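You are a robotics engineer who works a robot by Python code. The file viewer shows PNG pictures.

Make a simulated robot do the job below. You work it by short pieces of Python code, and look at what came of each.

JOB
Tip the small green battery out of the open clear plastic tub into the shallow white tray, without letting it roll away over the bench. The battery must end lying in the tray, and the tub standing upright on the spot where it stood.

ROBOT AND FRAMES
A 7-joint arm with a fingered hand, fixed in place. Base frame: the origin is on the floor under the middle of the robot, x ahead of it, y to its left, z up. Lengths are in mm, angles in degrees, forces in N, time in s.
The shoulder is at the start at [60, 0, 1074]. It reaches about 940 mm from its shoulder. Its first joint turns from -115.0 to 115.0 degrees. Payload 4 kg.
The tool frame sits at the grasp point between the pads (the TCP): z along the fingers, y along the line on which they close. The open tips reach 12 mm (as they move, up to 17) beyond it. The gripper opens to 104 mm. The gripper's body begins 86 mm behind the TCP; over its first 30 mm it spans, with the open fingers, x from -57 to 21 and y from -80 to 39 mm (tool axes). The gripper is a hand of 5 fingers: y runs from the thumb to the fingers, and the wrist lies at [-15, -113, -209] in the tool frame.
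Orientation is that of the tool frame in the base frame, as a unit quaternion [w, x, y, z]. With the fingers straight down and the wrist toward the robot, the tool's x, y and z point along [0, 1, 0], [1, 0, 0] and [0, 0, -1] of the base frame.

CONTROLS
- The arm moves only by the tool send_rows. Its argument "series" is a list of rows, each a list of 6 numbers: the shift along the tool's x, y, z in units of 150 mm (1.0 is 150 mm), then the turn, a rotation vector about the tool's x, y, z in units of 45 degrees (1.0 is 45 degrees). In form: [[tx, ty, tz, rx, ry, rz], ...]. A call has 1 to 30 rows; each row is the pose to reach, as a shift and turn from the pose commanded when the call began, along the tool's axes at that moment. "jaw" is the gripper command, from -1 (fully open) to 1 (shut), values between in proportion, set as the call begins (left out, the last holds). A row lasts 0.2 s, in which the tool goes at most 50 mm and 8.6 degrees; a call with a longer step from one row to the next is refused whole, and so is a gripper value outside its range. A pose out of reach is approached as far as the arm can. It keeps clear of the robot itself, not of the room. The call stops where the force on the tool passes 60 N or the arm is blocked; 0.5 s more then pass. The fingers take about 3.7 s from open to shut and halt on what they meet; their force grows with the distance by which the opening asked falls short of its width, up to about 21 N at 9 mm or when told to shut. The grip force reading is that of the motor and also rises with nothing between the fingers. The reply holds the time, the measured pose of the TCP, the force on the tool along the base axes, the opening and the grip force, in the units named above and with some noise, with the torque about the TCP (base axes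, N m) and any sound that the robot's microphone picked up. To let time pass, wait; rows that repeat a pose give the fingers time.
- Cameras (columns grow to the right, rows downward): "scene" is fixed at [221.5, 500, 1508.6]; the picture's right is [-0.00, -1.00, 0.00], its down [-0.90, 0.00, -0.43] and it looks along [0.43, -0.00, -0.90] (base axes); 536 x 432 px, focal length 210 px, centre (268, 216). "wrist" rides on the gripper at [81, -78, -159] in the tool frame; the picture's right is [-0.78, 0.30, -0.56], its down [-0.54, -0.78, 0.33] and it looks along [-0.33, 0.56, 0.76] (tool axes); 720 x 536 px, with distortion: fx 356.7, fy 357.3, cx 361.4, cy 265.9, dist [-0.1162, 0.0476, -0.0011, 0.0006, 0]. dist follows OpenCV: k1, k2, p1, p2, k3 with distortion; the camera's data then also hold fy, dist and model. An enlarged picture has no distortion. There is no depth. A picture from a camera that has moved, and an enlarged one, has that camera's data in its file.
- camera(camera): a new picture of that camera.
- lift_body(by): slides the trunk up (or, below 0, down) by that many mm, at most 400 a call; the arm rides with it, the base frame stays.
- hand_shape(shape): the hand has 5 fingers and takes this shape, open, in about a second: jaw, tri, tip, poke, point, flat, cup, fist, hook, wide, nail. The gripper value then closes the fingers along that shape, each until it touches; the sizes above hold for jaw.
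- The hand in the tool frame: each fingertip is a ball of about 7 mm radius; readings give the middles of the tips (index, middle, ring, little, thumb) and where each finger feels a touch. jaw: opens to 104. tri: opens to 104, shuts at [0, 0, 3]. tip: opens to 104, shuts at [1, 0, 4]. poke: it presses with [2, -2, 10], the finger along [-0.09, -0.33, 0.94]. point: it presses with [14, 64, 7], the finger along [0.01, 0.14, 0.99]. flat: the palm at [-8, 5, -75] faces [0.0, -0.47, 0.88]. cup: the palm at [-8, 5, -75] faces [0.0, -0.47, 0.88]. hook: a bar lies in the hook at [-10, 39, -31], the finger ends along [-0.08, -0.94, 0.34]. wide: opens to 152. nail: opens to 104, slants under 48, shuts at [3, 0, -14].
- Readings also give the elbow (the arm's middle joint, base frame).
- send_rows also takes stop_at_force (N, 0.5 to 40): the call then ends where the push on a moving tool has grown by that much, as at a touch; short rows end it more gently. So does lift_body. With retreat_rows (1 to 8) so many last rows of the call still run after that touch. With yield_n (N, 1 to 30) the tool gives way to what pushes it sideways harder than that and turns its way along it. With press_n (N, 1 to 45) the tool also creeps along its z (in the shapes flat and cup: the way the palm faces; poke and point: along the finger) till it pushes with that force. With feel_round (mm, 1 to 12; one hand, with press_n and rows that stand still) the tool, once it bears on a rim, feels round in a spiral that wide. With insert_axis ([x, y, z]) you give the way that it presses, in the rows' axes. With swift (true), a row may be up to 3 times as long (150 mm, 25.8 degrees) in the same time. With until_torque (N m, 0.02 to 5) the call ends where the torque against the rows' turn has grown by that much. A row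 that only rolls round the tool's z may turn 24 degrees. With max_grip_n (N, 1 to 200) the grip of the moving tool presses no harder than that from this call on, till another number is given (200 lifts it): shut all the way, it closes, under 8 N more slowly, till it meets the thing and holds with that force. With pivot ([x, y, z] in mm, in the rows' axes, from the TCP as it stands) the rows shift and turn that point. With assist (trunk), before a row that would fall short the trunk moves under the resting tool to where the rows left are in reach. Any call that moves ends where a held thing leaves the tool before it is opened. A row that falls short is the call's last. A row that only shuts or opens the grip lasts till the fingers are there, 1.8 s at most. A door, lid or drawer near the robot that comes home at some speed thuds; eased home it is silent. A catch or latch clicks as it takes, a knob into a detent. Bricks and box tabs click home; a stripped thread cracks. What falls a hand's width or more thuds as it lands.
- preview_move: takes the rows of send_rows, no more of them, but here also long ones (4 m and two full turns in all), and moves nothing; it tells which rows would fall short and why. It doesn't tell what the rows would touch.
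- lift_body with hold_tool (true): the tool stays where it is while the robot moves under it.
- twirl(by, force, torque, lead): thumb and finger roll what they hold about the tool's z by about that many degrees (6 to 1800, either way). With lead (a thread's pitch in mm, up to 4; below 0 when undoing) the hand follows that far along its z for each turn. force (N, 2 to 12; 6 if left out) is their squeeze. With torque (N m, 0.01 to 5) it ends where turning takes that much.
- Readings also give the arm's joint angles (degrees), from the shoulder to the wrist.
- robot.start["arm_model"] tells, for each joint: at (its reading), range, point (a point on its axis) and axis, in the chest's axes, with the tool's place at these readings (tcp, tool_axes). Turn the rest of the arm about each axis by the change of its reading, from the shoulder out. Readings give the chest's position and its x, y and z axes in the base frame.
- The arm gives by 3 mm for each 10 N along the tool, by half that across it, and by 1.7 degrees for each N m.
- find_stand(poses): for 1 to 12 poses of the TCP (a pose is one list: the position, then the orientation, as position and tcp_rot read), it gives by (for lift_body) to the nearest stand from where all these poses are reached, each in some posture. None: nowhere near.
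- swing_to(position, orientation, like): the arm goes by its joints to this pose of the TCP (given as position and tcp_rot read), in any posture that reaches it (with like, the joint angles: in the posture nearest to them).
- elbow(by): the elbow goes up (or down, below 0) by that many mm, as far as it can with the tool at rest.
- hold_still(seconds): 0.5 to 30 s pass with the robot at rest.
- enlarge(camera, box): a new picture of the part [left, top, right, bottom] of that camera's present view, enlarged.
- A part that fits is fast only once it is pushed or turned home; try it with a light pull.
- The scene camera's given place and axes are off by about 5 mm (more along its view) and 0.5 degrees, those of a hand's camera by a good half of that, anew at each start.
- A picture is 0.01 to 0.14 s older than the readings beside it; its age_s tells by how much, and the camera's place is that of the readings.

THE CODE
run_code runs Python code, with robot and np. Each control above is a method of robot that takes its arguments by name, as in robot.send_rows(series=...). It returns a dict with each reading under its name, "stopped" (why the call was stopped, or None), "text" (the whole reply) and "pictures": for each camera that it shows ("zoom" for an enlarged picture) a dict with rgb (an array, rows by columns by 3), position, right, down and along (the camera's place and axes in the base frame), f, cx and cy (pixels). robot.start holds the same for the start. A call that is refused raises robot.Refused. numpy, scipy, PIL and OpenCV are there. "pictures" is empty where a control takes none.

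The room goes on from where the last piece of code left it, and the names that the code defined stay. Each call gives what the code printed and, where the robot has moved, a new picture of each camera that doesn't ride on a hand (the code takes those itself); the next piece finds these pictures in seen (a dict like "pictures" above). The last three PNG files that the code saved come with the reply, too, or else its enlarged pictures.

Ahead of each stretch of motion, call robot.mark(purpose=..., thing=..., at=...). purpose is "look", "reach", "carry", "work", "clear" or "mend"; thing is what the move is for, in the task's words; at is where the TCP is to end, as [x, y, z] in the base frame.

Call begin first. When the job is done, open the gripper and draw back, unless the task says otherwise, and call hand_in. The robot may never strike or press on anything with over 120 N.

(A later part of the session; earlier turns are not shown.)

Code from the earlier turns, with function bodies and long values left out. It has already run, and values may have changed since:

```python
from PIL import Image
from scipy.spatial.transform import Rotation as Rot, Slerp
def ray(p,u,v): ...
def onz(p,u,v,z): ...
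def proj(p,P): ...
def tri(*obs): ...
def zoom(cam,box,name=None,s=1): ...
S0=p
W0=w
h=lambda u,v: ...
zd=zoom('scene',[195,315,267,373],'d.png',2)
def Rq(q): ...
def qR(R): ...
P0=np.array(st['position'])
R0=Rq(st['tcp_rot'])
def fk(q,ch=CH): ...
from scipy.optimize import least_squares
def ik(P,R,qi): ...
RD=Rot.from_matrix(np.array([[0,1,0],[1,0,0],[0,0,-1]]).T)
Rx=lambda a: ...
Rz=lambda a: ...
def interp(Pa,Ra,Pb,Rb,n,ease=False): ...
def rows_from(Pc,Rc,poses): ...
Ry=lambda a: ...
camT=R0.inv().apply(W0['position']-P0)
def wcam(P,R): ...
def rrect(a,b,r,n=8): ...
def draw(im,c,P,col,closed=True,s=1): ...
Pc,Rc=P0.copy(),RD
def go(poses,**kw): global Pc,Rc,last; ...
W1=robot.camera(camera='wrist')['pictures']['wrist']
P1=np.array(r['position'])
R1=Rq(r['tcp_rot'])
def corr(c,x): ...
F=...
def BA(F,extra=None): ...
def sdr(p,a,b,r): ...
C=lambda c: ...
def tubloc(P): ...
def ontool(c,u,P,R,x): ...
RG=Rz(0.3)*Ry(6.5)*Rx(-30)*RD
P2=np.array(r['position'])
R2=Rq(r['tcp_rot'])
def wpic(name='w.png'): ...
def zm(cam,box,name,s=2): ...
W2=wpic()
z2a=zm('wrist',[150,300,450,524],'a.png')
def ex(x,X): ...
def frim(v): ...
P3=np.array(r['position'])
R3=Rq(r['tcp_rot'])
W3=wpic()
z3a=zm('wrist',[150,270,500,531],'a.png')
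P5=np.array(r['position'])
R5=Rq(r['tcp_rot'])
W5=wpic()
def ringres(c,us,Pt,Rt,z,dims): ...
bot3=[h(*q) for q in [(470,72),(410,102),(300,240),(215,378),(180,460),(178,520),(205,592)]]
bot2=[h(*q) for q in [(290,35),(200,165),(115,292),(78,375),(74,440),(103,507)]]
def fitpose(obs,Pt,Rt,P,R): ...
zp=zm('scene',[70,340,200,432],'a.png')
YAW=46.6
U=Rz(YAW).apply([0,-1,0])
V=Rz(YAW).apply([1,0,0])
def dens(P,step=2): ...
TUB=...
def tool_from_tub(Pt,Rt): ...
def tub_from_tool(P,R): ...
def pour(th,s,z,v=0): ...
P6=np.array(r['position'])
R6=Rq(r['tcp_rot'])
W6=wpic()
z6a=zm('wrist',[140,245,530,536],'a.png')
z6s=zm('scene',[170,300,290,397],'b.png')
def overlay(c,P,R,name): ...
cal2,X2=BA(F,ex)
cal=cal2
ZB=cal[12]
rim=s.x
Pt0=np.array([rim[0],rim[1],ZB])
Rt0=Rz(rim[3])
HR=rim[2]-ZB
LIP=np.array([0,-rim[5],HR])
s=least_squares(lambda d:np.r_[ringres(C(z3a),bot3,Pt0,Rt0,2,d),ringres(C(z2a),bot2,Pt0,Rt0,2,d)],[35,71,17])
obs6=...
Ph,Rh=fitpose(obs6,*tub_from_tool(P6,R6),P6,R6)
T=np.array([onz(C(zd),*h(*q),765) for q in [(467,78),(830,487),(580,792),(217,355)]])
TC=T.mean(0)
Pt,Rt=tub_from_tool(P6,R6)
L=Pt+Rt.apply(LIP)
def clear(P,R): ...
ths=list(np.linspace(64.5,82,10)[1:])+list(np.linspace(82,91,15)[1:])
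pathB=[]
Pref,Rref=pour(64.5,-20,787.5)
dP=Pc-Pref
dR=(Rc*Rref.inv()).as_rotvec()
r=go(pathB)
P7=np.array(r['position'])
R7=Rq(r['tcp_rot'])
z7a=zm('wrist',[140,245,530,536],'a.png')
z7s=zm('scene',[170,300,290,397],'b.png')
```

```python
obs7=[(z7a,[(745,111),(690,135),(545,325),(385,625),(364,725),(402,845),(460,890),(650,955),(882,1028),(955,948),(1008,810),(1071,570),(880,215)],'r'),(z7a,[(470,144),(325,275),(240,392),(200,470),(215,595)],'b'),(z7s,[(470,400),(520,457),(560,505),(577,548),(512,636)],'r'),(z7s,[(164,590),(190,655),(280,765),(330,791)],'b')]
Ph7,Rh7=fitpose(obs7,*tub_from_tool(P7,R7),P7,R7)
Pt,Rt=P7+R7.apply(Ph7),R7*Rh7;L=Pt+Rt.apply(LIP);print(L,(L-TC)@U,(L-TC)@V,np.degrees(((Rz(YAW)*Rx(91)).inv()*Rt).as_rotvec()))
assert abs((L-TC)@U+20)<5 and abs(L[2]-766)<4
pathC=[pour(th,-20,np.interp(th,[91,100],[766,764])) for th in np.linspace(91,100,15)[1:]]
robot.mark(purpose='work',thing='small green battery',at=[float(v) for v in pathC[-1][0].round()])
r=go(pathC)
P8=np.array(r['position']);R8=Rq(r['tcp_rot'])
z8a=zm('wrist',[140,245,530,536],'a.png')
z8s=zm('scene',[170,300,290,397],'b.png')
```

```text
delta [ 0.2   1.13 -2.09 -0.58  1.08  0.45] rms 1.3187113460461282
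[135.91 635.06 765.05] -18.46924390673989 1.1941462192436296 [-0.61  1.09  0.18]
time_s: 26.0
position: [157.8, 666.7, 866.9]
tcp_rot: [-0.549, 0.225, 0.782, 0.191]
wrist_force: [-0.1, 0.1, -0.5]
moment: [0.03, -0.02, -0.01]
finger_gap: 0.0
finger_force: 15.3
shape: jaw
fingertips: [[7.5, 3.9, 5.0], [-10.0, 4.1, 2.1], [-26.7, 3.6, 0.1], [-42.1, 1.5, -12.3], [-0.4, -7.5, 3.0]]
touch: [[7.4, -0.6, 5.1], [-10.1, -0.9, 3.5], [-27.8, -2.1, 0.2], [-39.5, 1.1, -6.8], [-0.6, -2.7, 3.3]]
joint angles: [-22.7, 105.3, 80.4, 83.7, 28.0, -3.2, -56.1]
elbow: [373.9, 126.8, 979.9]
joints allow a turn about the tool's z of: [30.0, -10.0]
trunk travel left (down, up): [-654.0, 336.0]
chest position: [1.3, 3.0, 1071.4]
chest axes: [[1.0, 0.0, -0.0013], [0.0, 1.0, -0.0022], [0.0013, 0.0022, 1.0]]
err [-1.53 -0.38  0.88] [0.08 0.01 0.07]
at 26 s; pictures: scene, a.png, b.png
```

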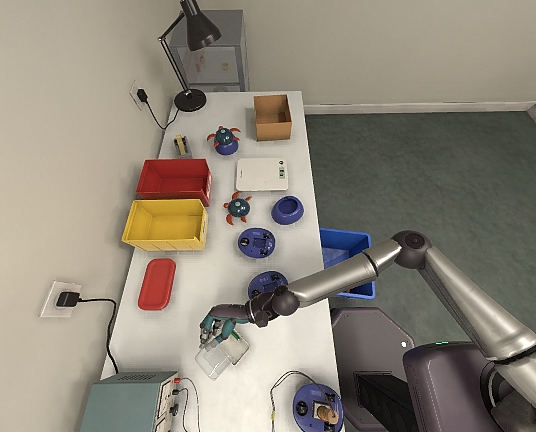

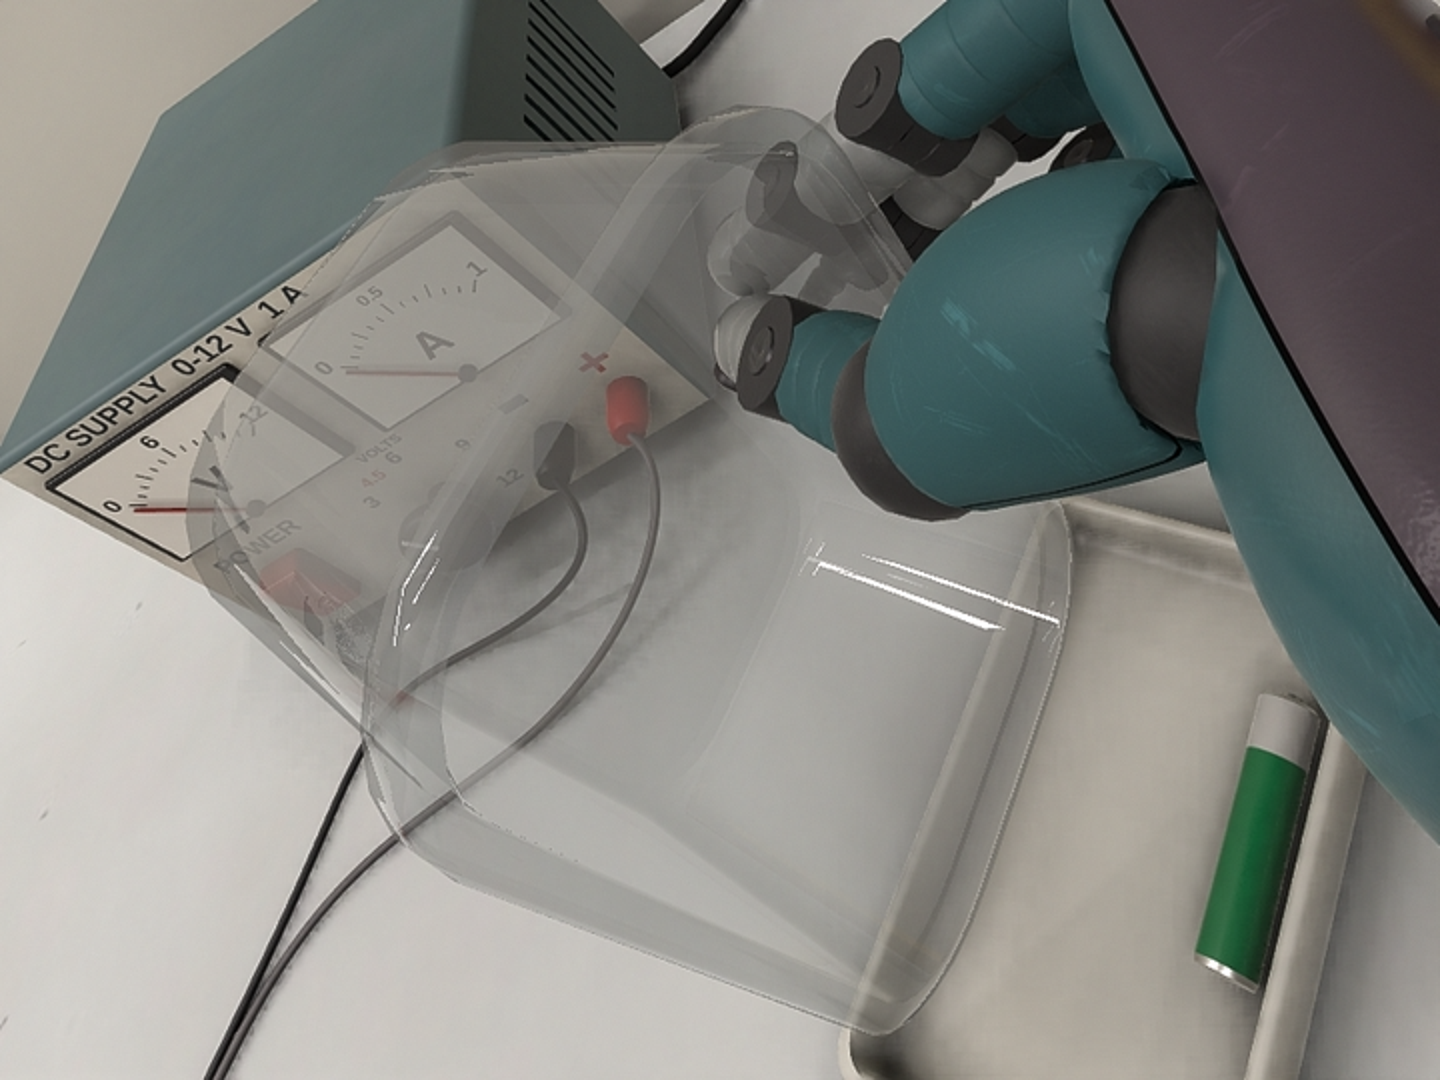

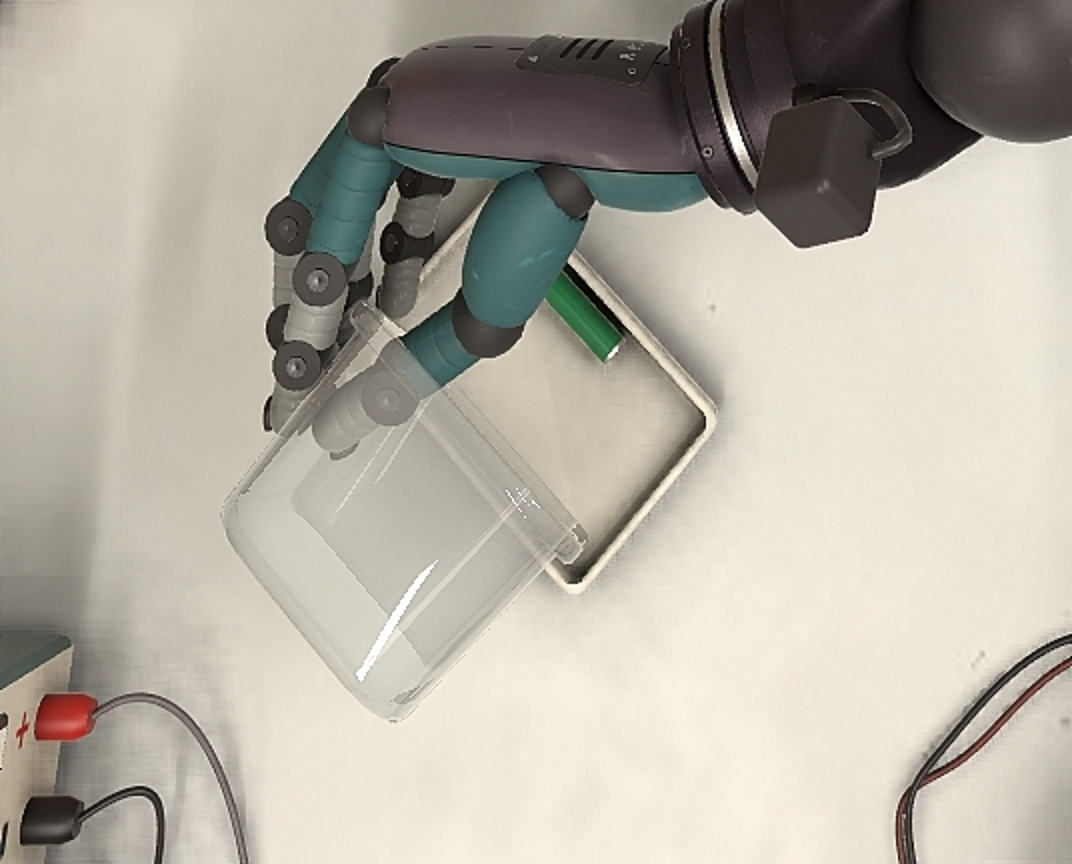

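```python
Pe,Re=tool_from_tub(Pt0+[0,0,12],Rt0);print(Pe)
Qs=Rc*Rh;N=24;pathD=[]
for i in range(1,N+1):
    t=i/N;k=0.2*t+0.8*t*t*(3-2*t);tr=min(1,t/0.93);kr=0.2*tr+0.8*tr*tr*(3-2*tr)
    Q=Rz(YAW+(rim[3]-YAW)*kr)*Rx(100*(1-kr))
    B=[Pc,Pc+[-12,5,55],Pe+[-5,15,65],Pe];u=0.6*t+0.4*t*t*(3-2*t)
    P=(1-u)**3*B[0]+3*u*(1-u)**2*B[1]+3*u*u*(1-u)*B[2]+u**3*B[3]
    pathD.append((P,Q*Rh.inv()))
q=np.array(last['joint angles']);Rp=Rc
for P,R in pathD:
    q,e=ik(P,R,q);J=fk(q)[2];Pt,Rt=tub_from_tool(P,R);Wp=Pt+Rt.apply(TUB)
    print(P.round(0),clear(P,R),'x',Wp[:,0].min().round(),Wp[:,0].max().round(),'ymin',Wp[:,1].min().round(),'cam',(P+R.apply(camT)).round(0),'wr',J[5].round(0),q.round(0),np.degrees((R*Rp.inv()).magnitude()).round(1));Rp=R
print(robot.preview_move(series=rows_from(Pc,Rc,pathD))['text'])
```

```text
[190.48 458.12 798.11]
[158. 667. 870.] (9.4, 17.7) x 72.0 183.0 ymin 585.0 cam [208. 528. 998.] wr [257. 457. 924.] [-23. 104.  80.  84.  29.  -5. -55.] 1.5
[158. 666. 874.] (13.9, 22.3) x 73.0 180.0 ymin 586.0 cam [ 201.  530. 1008.] wr [251. 455. 936.] [-23. 102.  80.  86.  30.  -8. -55.] 2.5
[157. 664. 878.] (18.5, 27.1) x 74.0 178.0 ymin 586.0 cam [ 192.  531. 1018.] wr [243. 453. 951.] [-23.  99.  79.  88.  31. -13. -54.] 3.3
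[157. 660. 882.] (21.7, 31.9) x 76.0 176.0 ymin 585.0 cam [ 181.  533. 1029.] wr [233. 451. 969.] [-24.  96.  78.  90.  33. -18. -54.] 4.1
[157. 654. 885.] (23.6, 36.6) x 74.0 179.0 ymin 576.0 cam [ 170.  536. 1040.] wr [221. 448. 987.] [-24.  92.  77.  92.  36. -23. -53.] 4.8
[158. 646. 887.] (25.2, 41.3) x 72.0 183.0 ymin 566.0 cam [ 157.  539. 1050.] wr [ 208.  446. 1005.] [-25.  88.  76.  95.  39. -29. -53.] 5.4
[159. 637. 888.] (25.6, 41.5) x 71.0 187.0 ymin 553.0 cam [ 145.  542. 1058.] wr [ 193.  444. 1024.] [-27.  83.  75.  96.  44. -35. -54.] 5.9
[160. 626. 888.] (25.2, 40.8) x 71.0 190.0 ymin 538.0 cam [ 132.  546. 1064.] wr [ 178.  444. 1041.] [-28.  79.  75.  98.  50. -41. -55.] 6.3
[162. 614. 887.] (23.3, 40.1) x 71.0 193.0 ymin 521.0 cam [ 121.  551. 1068.] wr [ 163.  445. 1056.] [-30.  76.  74.  98.  56. -47. -56.] 6.6
[164. 600. 885.] (22.6, 39.3) x 73.0 195.0 ymin 503.0 cam [ 111.  557. 1068.] wr [ 148.  449. 1068.] [-32.  73.  74.  98.  62. -54. -58.] 6.8
[166. 585. 881.] (29.3, 38.7) x 76.0 197.0 ymin 484.0 cam [ 103.  564. 1065.] wr [ 134.  454. 1078.] [-35.  71.  73.  98.  68. -60. -60.] 6.9
[169. 570. 877.] (47.3, 38.1) x 79.0 198.0 ymin 465.0 cam [  98.  570. 1059.] wr [ 122.  461. 1084.] [-37.  70.  73.  97.  73. -66. -62.] 6.9
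[171. 555. 872.] (61.8, 37.6) x 83.0 199.0 ymin 447.0 cam [  95.  577. 1050.] wr [ 112.  470. 1087.] [-39.  69.  72.  95.  77. -72. -63.] 6.8
[174. 540. 866.] (68.6, 37.2) x 85.0 199.0 ymin 430.0 cam [  94.  584. 1039.] wr [ 105.  480. 1086.] [-41.  69.  71.  93.  81. -78. -65.] 6.6
[177. 525. 859.] (71.1, 36.8) x 87.0 198.0 ymin 414.0 cam [  95.  590. 1025.] wr [ 100.  491. 1083.] [-44.  69.  70.  91.  85. -83. -66.] 6.4
[179. 512. 852.] (69.2, 36.2) x 90.0 197.0 ymin 401.0 cam [  97.  595. 1009.] wr [  97.  502. 1076.] [-45.  70.  68.  88.  88. -88. -67.] 6.0
[181. 500. 845.] (59.2, 35.3) x 92.0 196.0 ymin 390.0 cam [101. 599. 993.] wr [  97.  512. 1068.] [-47.  71.  67.  86.  90. -92. -68.] 5.6
[184. 489. 838.] (49.7, 34.0) x 95.0 196.0 ymin 381.0 cam [106. 603. 976.] wr [  97.  522. 1057.] [-49.  72.  66.  83.  92. -95. -69.] 5.0
[185. 480. 830.] (44.2, 32.2) x 98.0 195.0 ymin 374.0 cam [111. 605. 960.] wr [  99.  531. 1047.] [-50.  74.  65.  81.  94. -98. -70.] 4.3
[187. 472. 823.] (42.4, 29.8) x 100.0 195.0 ymin 369.0 cam [116. 607. 945.] wr [ 102.  538. 1036.] [ -51.   75.   64.   79.   95. -100.  -71.] 3.6
[188. 467. 816.] (43.2, 26.6) x 102.0 194.0 ymin 365.0 cam [120. 608. 932.] wr [ 104.  543. 1026.] [ -51.   76.   63.   77.   96. -101.  -71.] 2.8
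[189. 462. 809.] (45.2, 22.7) x 104.0 194.0 ymin 362.0 cam [122. 608. 922.] wr [ 106.  546. 1017.] [ -52.   77.   62.   76.   97. -102.  -72.] 1.8
[190. 460. 803.] (47.2, 17.3) x 104.0 195.0 ymin 360.0 cam [123. 606. 915.] wr [ 107.  545. 1010.] [ -52.   78.   62.   76.   97. -102.  -71.] 0.4
[190. 458. 798.] (48.3, 12.0) x 105.0 195.0 ymin 358.0 cam [124. 604. 909.] wr [ 108.  543. 1005.] [ -52.   78.   62.   77.   96. -102.  -71.] 0.0
every row is in reach
fingertips at the last pose, as now bent (base frame): [[192.0, 462.0, 790.0], [194.0, 449.0, 801.0], [195.0, 435.0, 811.0], [196.0, 427.0, 829.0], [181.0, 457.0, 797.0]]
at 26 s; pictures: scene
```

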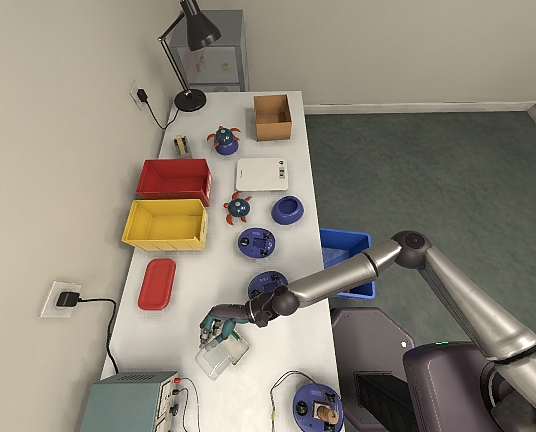

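```python
robot.mark(purpose='carry',thing='clear plastic tub',at=[190,458,786])
r=go(pathD)
P9=np.array(r['position']);R9=Rq(r['tcp_rot'])
z9a=zm('wrist',[140,245,530,536],'a.png')
z9s=zm('scene',[205,285,335,390],'b.png')
overlay(z9a,P9,R9,'c.png')
```

```text
time_s: 32.0
position: [189.9, 458.9, 797.4]
tcp_rot: [0.12, 0.66, 0.705, -0.231]
wrist_force: [0.0, 0.2, -0.7]
moment: [0.0, -0.05, -0.01]
finger_gap: 0.0
finger_force: 15.0
shape: jaw
fingertips: [[4.3, 3.6, 5.2], [-11.6, 3.5, 2.7], [-27.1, 0.4, 0.4], [-42.5, 1.5, -11.8], [0.2, -9.6, 3.2]]
touch: [[5.3, -0.1, 5.0], [-10.3, -2.1, 2.4], [-26.8, -4.0, 1.1], -, [-0.4, -4.1, 2.1]]
joint angles: [-52.0, 77.0, 60.6, 77.1, 97.7, -100.8, -70.6]
elbow: [268.2, 269.2, 1151.2]
joints allow a turn about the tool's z of: [50.0, -100.0]
trunk travel left (down, up): [-654.0, 336.0]
chest position: [1.0, 4.5, 1073.8]
chest axes: [[1.0, 0.0, -0.0008], [0.0, 1.0, -0.0026], [0.0008, 0.0026, 1.0]]
err [-0.58  0.78 -0.71] [-0.07  0.16 -0.22]
at 32 s; pictures: scene, a.png, b.png, c.png
```

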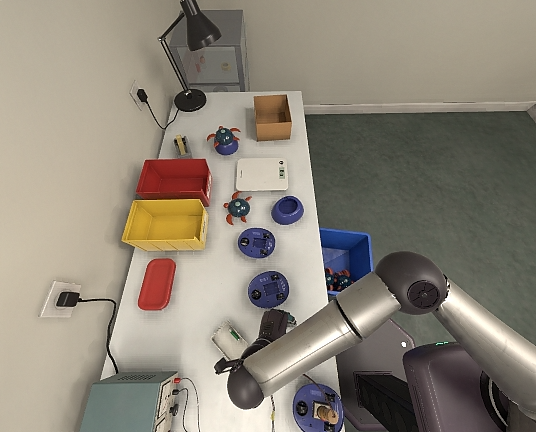

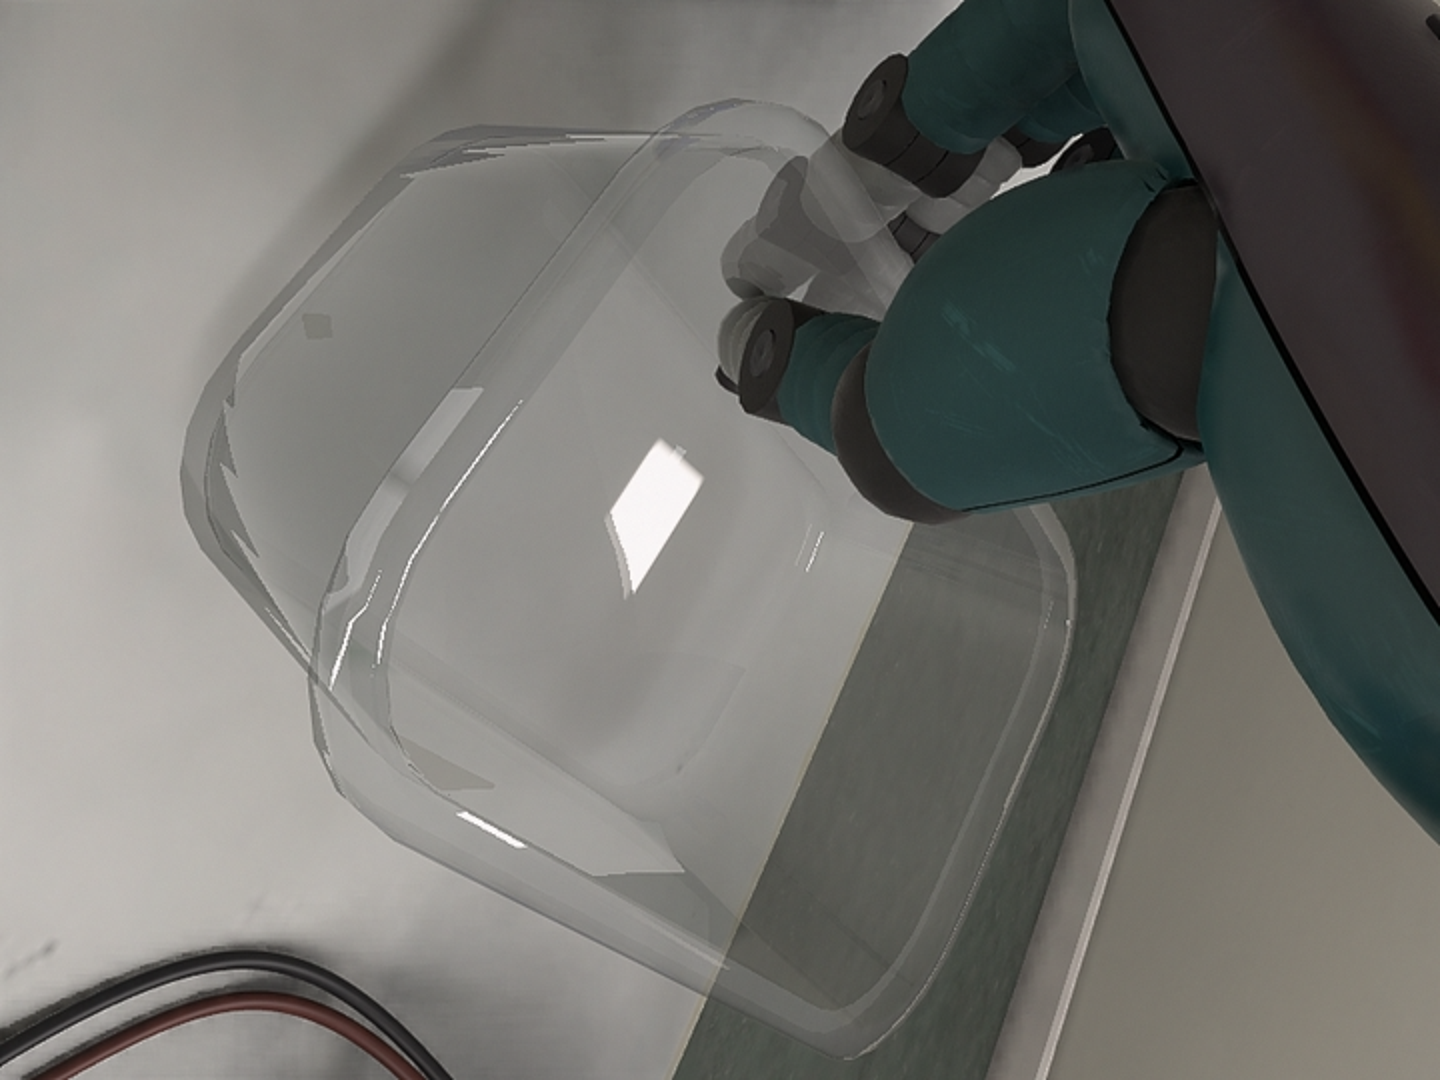

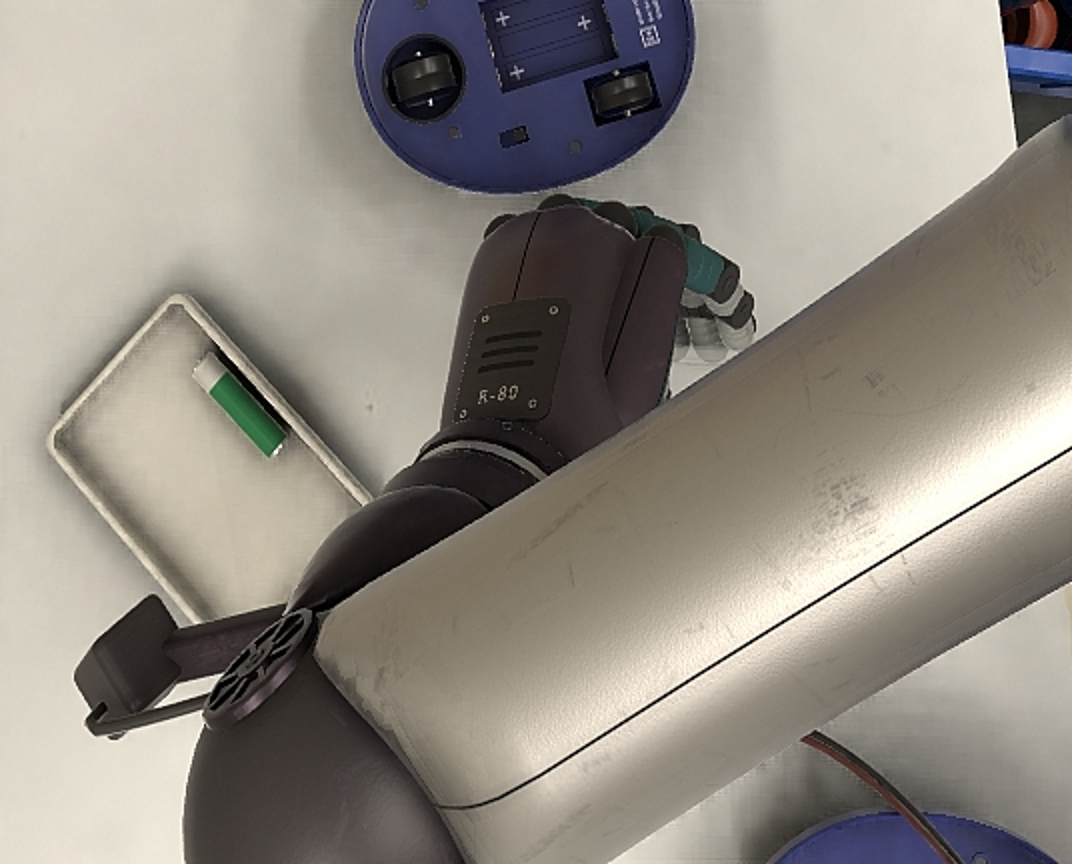

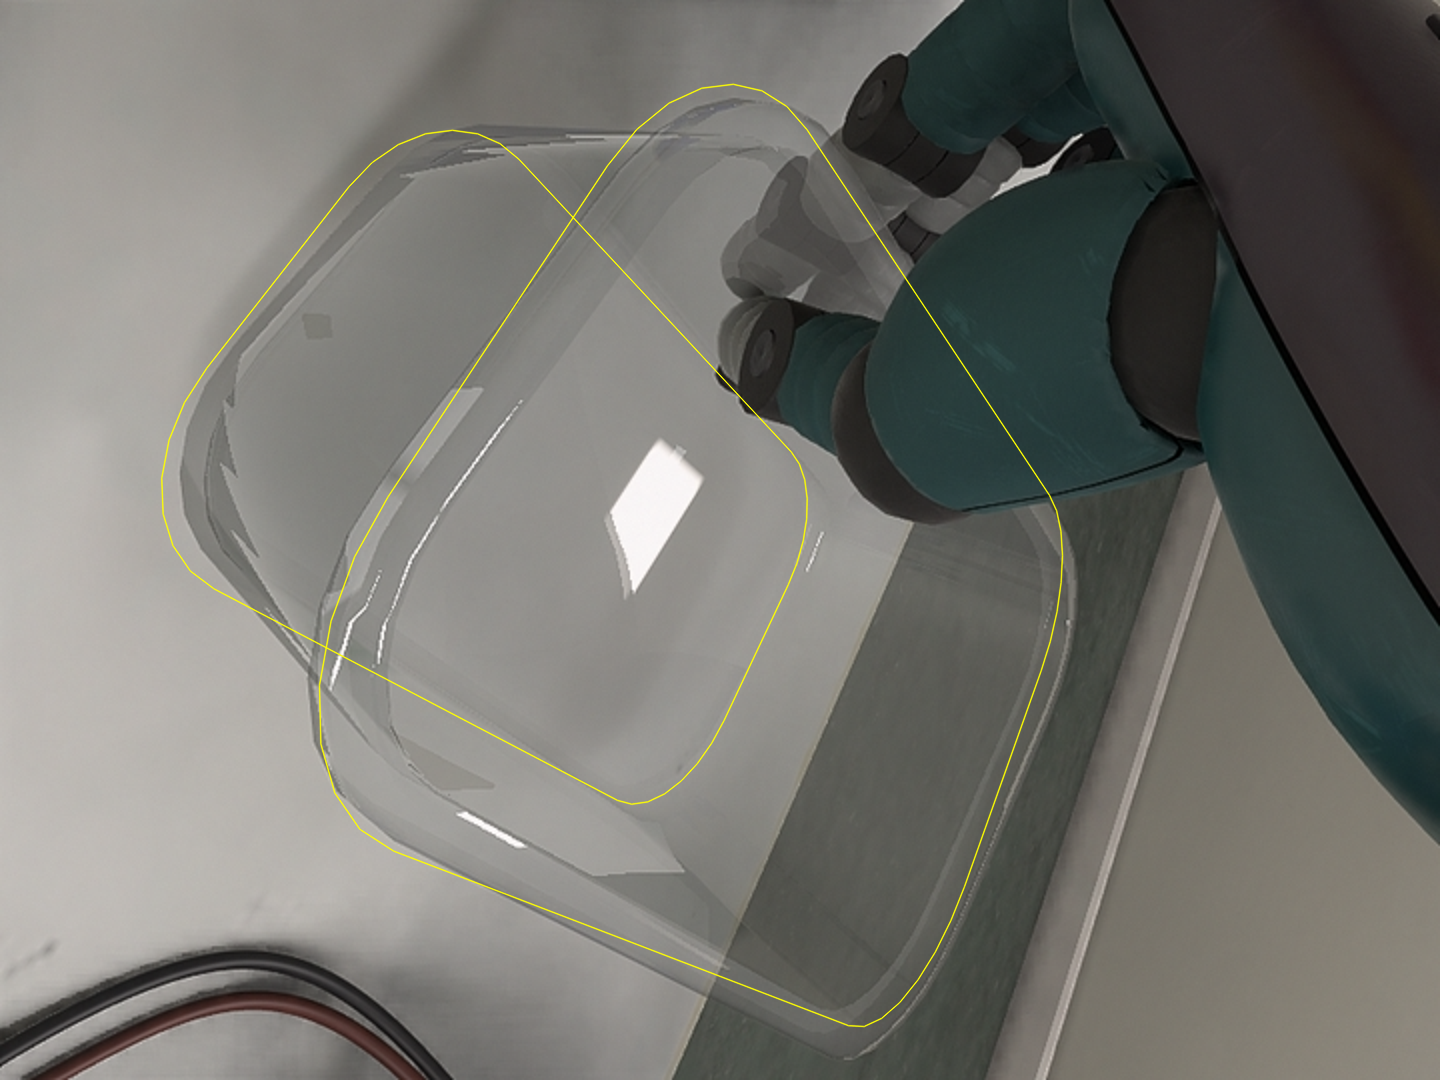

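```python
def denoise(c,P,R):
    d=dict(c);d['position']=P+R.apply([80.8,-78.6,-159.2]);return d
print(R9.inv().apply(z9a['position']-P9))
z9d=denoise(z9a,P9,R9)
obs9=[(z9d,[(735,98),(675,119),(515,305),(345,545),(318,612),(309,700),(338,790),(395,841),(620,952),(850,1060),(940,962),(1005,805),(1077,590),(885,225)],'r'),(z9d,[(478,125),(420,147),(315,258),(222,365),(186,432),(181,485),(205,555)],'b')]
Ph9,Rh9=fitpose(obs9,*tub_from_tool(P9,R9),P9,R9)
Ph6,Rh6=Ph,Rh;Ph,Rh=Ph9,Rh9
Pt,Rt=tub_from_tool(P9,R9);print(Pt-Pt0,np.degrees((Rt*Rt0.inv()).as_rotvec()),clear(P9,R9))
Pe,Re=tool_from_tub(Pt0,Rt0);print(Pe,np.degrees((Re*RG.inv()).as_rotvec()))
for n,(P,R) in {'grasp':(P3,R3),'set':(Pe,Re)}.items(): print(n,P+R.apply([[-10,48,-25],[-27,47,-28],[8,38,-30],[-10,34,-6]]))
toy=np.array([onz(C(W1),*h(*q),794) for q in [(418,572),(450,612),(490,640),(530,655),(575,659),(620,644)]]);print(toy)
```

```text
[  78.64  -79.9  -159.52]
delta [ 1.9  -0.51 -0.67 -1.03 -3.11 -2.58] rms 0.46105994390166366
[ 1.16  0.38 10.75] [-1.1  -2.96 -2.79] (46.8, 7.9)
[189.64 459.75 784.99] [2.25 6.13 3.62]
grasp [[239.5  463.79 806.03]
 [239.81 450.57 817.17]
 [228.98 481.85 802.54]
 [223.76 454.25 791.27]]
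set [[241.96 466.38 800.73]
 [244.3  452.82 811.2 ]
 [230.01 483.81 799.13]
 [225.35 456.33 787.31]]
[[246.73 541.97 794.  ]
 [240.73 521.62 794.  ]
 [240.59 500.12 794.  ]
 [245.21 480.29 794.  ]
 [255.78 459.32 794.  ]
 [275.23 441.1  794.  ]]
at 32 s; pictures: none, as the robot has not moved
```

```python
_,Rs=tool_from_tub(Pt0,Rt0*Ry(-2.0))
Ps=Pe+[0.6,-0.5,-0.8]
sl2=Slerp([0,1],Rot.concatenate([Rc,Rs]))
pathE=[(np.r_[(Pc+(Ps-Pc)*a)[:2],Pc[2]+(Ps[2]-Pc[2])*b],sl2(a)) for a,b in [(.35,.2),(.75,.42),(1,.62),(1,.78),(1,.9),(1,1)]]
robot.mark(purpose='carry',thing='clear plastic tub',at=[float(v) for v in Ps.round()])
r=go(pathE,stop_at_force=3)
P10=np.array(r['position']);R10=Rq(r['tcp_rot'])
z10=zm('wrist',[140,245,530,536],'a.png')
overlay(denoise(z10,P10,R10),*tool_from_tub(Pt0,Rt0),'a.png')
```

```text
time_s: 33.5
position: [189.8, 460.2, 785.2]
tcp_rot: [0.113, 0.64, 0.725, -0.227]
wrist_force: [-0.4, 0.2, -1.4]
moment: [-0.02, 0.0, -0.01]
finger_gap: 0.0
finger_force: 15.3
shape: jaw
fingertips: [[4.3, 3.6, 5.2], [-11.6, 3.5, 2.7], [-27.1, 0.4, 0.4], [-42.5, 1.5, -11.8], [0.2, -9.6, 3.2]]
touch: [[4.7, -0.1, 4.7], [-10.2, -2.8, 3.0], [-25.9, -4.1, -0.4], -, [-1.6, -4.0, 3.4]]
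joint angles: [-51.3, 77.7, 60.3, 78.5, 95.8, -98.0, -71.8]
elbow: [273.1, 267.6, 1147.2]
joints allow a turn about the tool's z of: [60.0, -90.0]
trunk travel left (down, up): [-654.0, 336.0]
chest position: [1.0, 4.5, 1073.8]
chest axes: [[1.0, 0.0, -0.0008], [0.0, 1.0, -0.0026], [0.0008, 0.0026, 1.0]]
err [-0.44  0.95  1.01] [0.05 0.11 0.19]
at 33 s; pictures: scene, a.png
```

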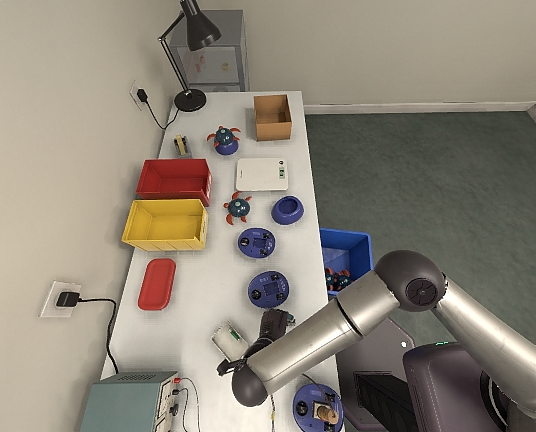

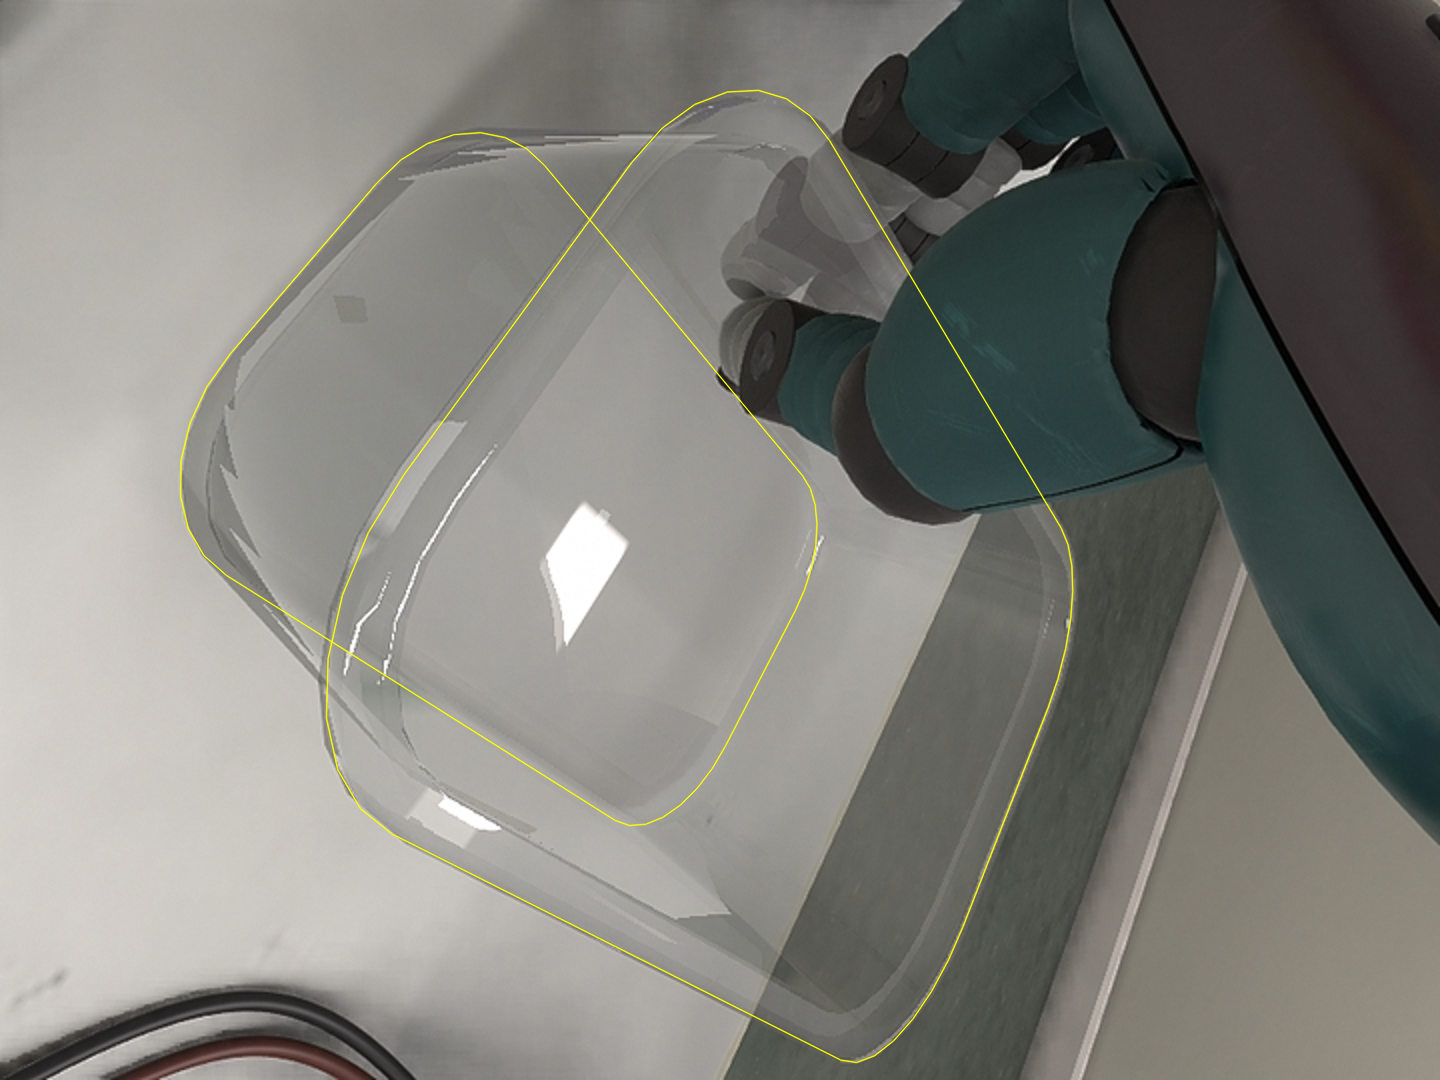

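```python
robot.mark(purpose='clear',thing='clear plastic tub',at=[192,466,840])
r=go([(Pc.copy(),Rc)],jaw=0.6)
print(r['finger_gap'])
assert r['finger_gap']>16 and not r['stopped']
r=go([(Pc+[x,y,z],Rc) for x,y,z in [(-0.5,0.5,5),(-0.5,1.5,14),(0,3,26),(1,5,40),(2,7,55)]])
W11=wpic()
```

```text
time_s: 34.7
position: [189.7, 460.3, 785.3]
tcp_rot: [0.113, 0.639, 0.726, -0.228]
wrist_force: [-0.4, 0.5, 0.4]
mean force: [0.0, -0.01, -0.33]
moment: [-0.04, -0.02, 0.04]
finger_gap: 22.0
finger_force: 0.1
shape: jaw
fingertips: [[5.5, 18.3, 4.5], [-11.1, 16.3, 3.4], [-27.0, 17.6, -0.4], [-42.7, 20.7, -12.1], [-0.4, -18.7, 2.1]]
joint angles: [-51.3, 77.7, 60.3, 78.5, 95.9, -98.0, -71.9]
elbow: [273.1, 267.6, 1147.2]
joints allow a turn about the tool's z of: [60.0, -90.0]
trunk travel left (down, up): [-654.0, 336.0]
chest position: [1.0, 4.5, 1073.8]
chest axes: [[1.0, 0.0, -0.0008], [0.0, 1.0, -0.0026], [0.0008, 0.0026, 1.0]]
err [-0.54  1.05  1.11] [-0.02  0.22  0.33]
22.0
time_s: 36.2
position: [190.7, 466.6, 841.2]
tcp_rot: [0.113, 0.64, 0.725, -0.228]
wrist_force: [-0.7, 0.0, 0.2]
moment: [0.0, 0.02, -0.01]
finger_gap: 21.8
finger_force: 0.1
shape: jaw
fingertips: [[5.8, 17.0, 3.7], [-11.1, 16.3, 3.4], [-27.0, 17.6, -0.4], [-42.7, 20.7, -12.1], [-0.4, -18.7, 2.1]]
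joint angles: [-51.8, 70.6, 60.0, 78.2, 101.7, -99.6, -75.1]
elbow: [263.1, 257.9, 1188.5]
joints allow a turn about the tool's z of: [50.0, -90.0]
trunk travel left (down, up): [-654.0, 336.0]
chest position: [0.9, 4.4, 1074.0]
chest axes: [[1.0, 0.0, -0.0007], [0.0, 1.0, -0.0025], [0.0007, 0.0025, 1.0]]
err [-1.54  0.35  2.01] [-0.03  0.18  0.18]
at 36 s; pictures: scene, w.png
```

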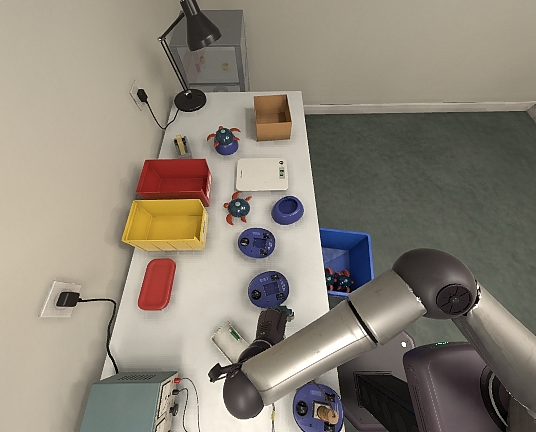

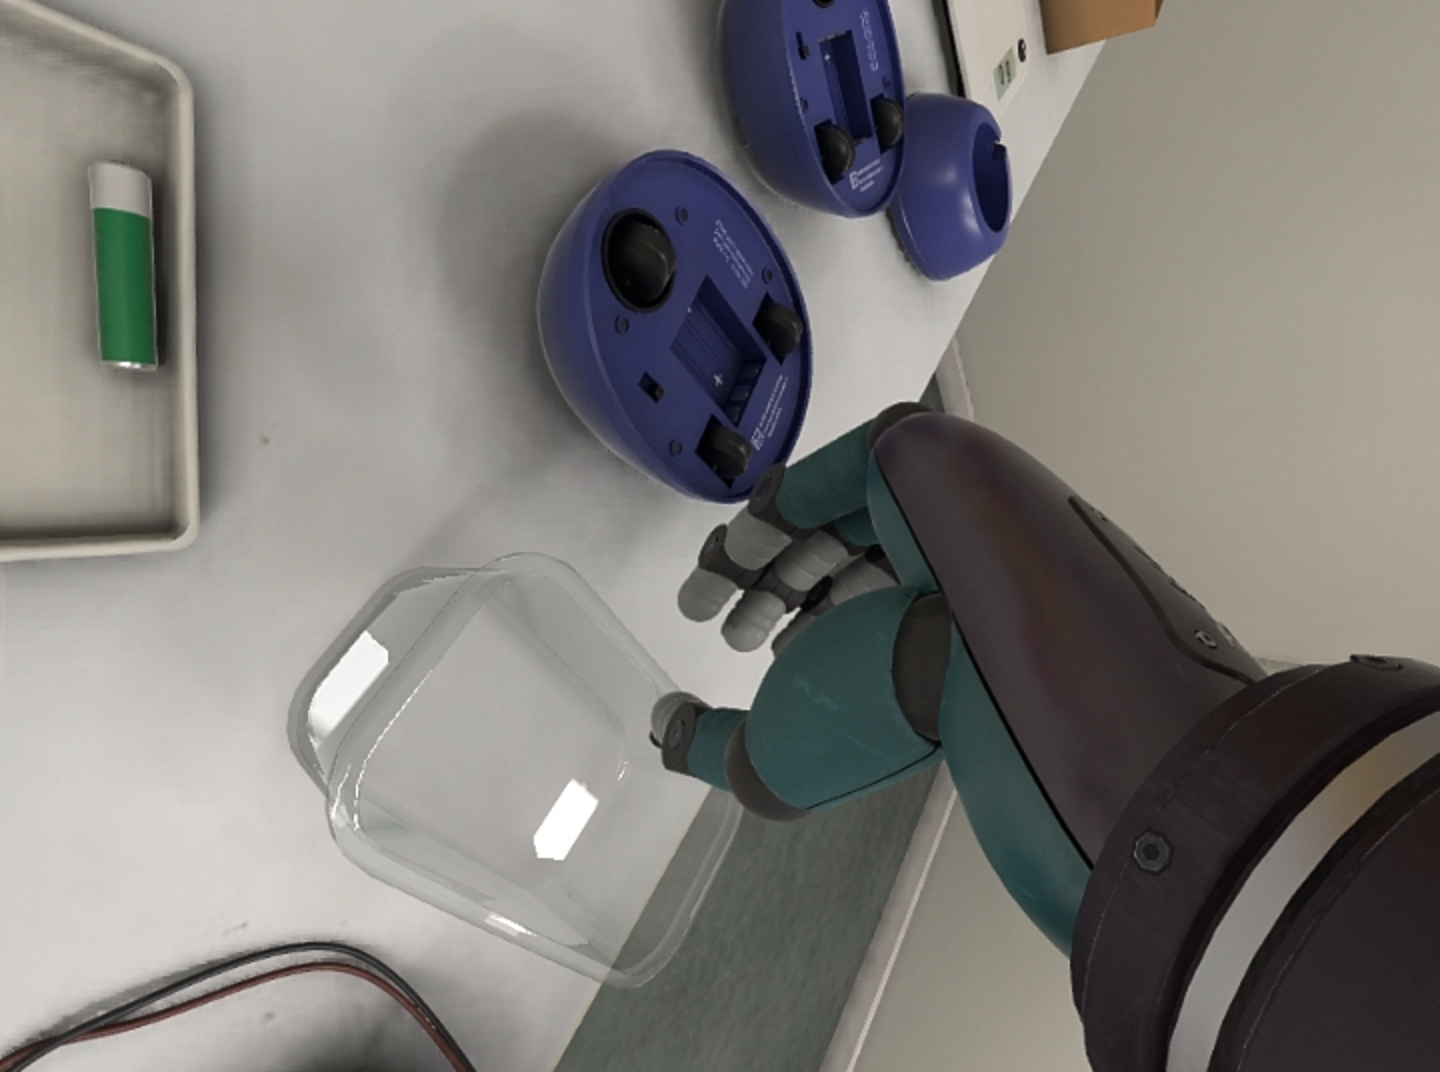

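```python
Pf=np.array([400,340,1020.]);B=[Pc,Pc+[20,0,90],Pf+[-70,40,-30],Pf];sl3=Slerp([0,1],Rot.concatenate([Rc,RD]))
pathF=[]
for i in range(1,15):
    t=i/14;u=0.5*t+0.5*t*t*(3-2*t);pathF.append(((1-u)**3*B[0]+3*u*(1-u)**2*B[1]+3*u*u*(1-u)*B[2]+u**3*B[3],sl3(u)))
pv=robot.preview_move(series=rows_from(Pc,Rc,pathF))['text'];print(pv);assert 'every row' in pv
robot.mark(purpose='clear',thing='clear plastic tub',at=[400,340,1020])
r=go(pathF,jaw=-1)
zz=zm('scene',[180,240,380,401],'a.png')
zt=zm('scene',[245,305,335,377],'b.png')
S1=robot.camera(camera='scene')['pictures']['scene']
Image.fromarray(np.hstack([S0['rgb'],S1['rgb']])).resize((2144,864),Image.LANCZOS).save('c.png')
```

```text
every row is in reach
fingertips at the last pose, as now bent (base frame): [[416.0, 346.0, 1016.0], [416.0, 329.0, 1016.0], [417.0, 313.0, 1020.0], [419.0, 297.0, 1032.0], [380.0, 340.0, 1017.0]]
time_s: 39.5
position: [398.8, 341.7, 1020.2]
tcp_rot: [0.0, 0.706, 0.708, -0.001]
wrist_force: [-0.3, -0.6, -0.3]
moment: [-0.01, 0.02, -0.03]
finger_gap: 96.4
finger_force: 0.1
shape: jaw
fingertips: [[6.5, 59.1, 1.7], [-11.2, 59.4, 4.2], [-28.4, 59.1, 0.3], [-41.7, 54.1, -17.3], [0.2, -59.6, 2.5]]
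joint angles: [2.0, 41.4, 80.4, 105.2, 98.7, -76.6, -78.2]
elbow: [292.2, -7.4, 1336.4]
joints allow a turn about the tool's z of: [290.0, -80.0]
trunk travel left (down, up): [-654.0, 336.0]
chest position: [2.6, 1.5, 1074.1]
chest axes: [[1.0, 0.0, -0.0013], [0.0, 1.0, -0.0012], [0.0013, 0.0012, 1.0]]
err [-1.2  1.7  0.2] [-0.08  0.08  0.16]
at 40 s; pictures: scene, a.png, b.png
```

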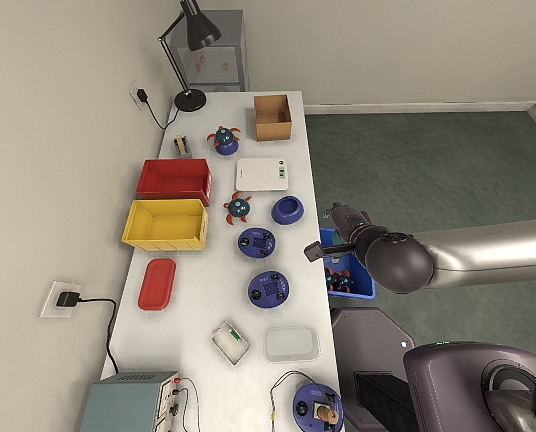

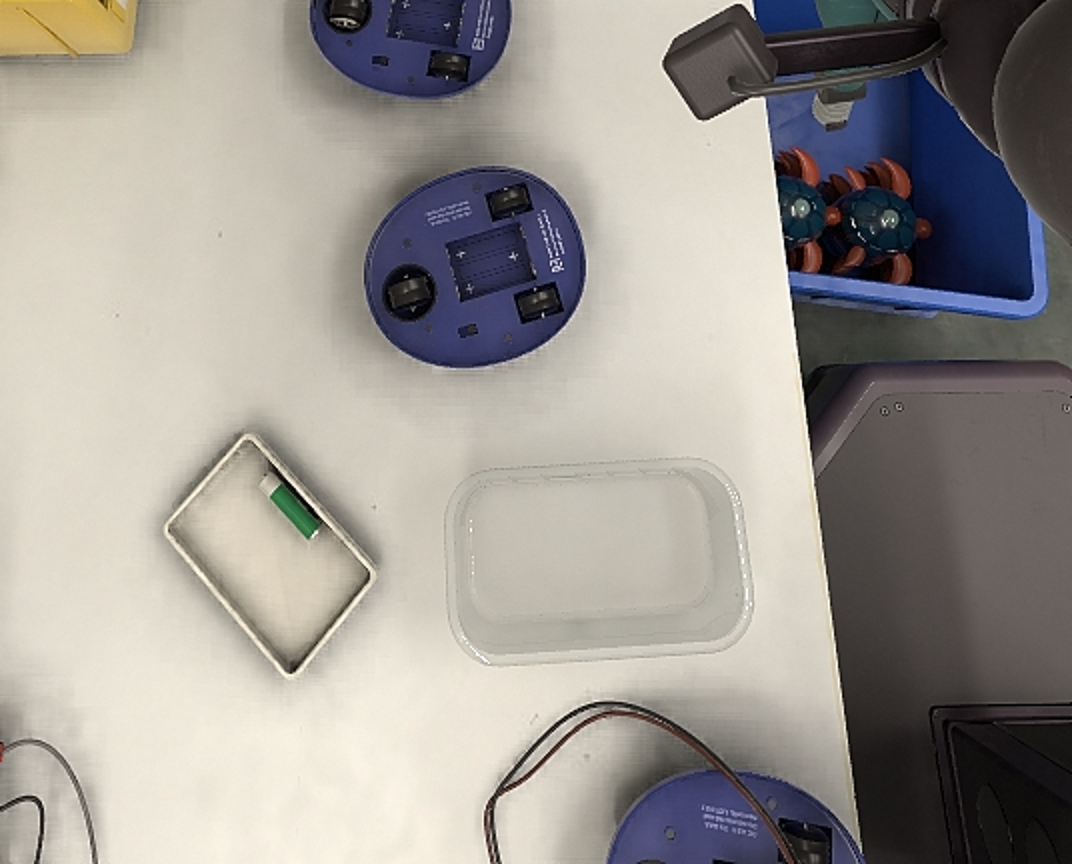

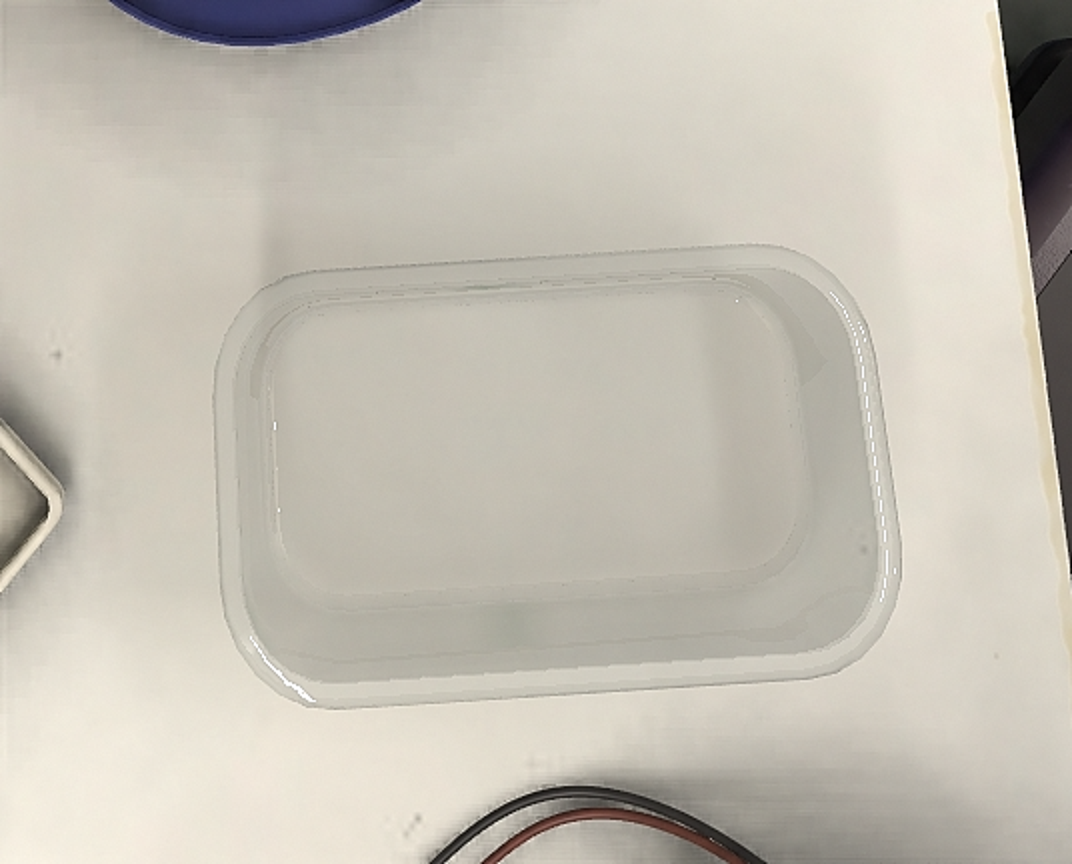

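Request:
hand_in()

```text
Handed in.
```

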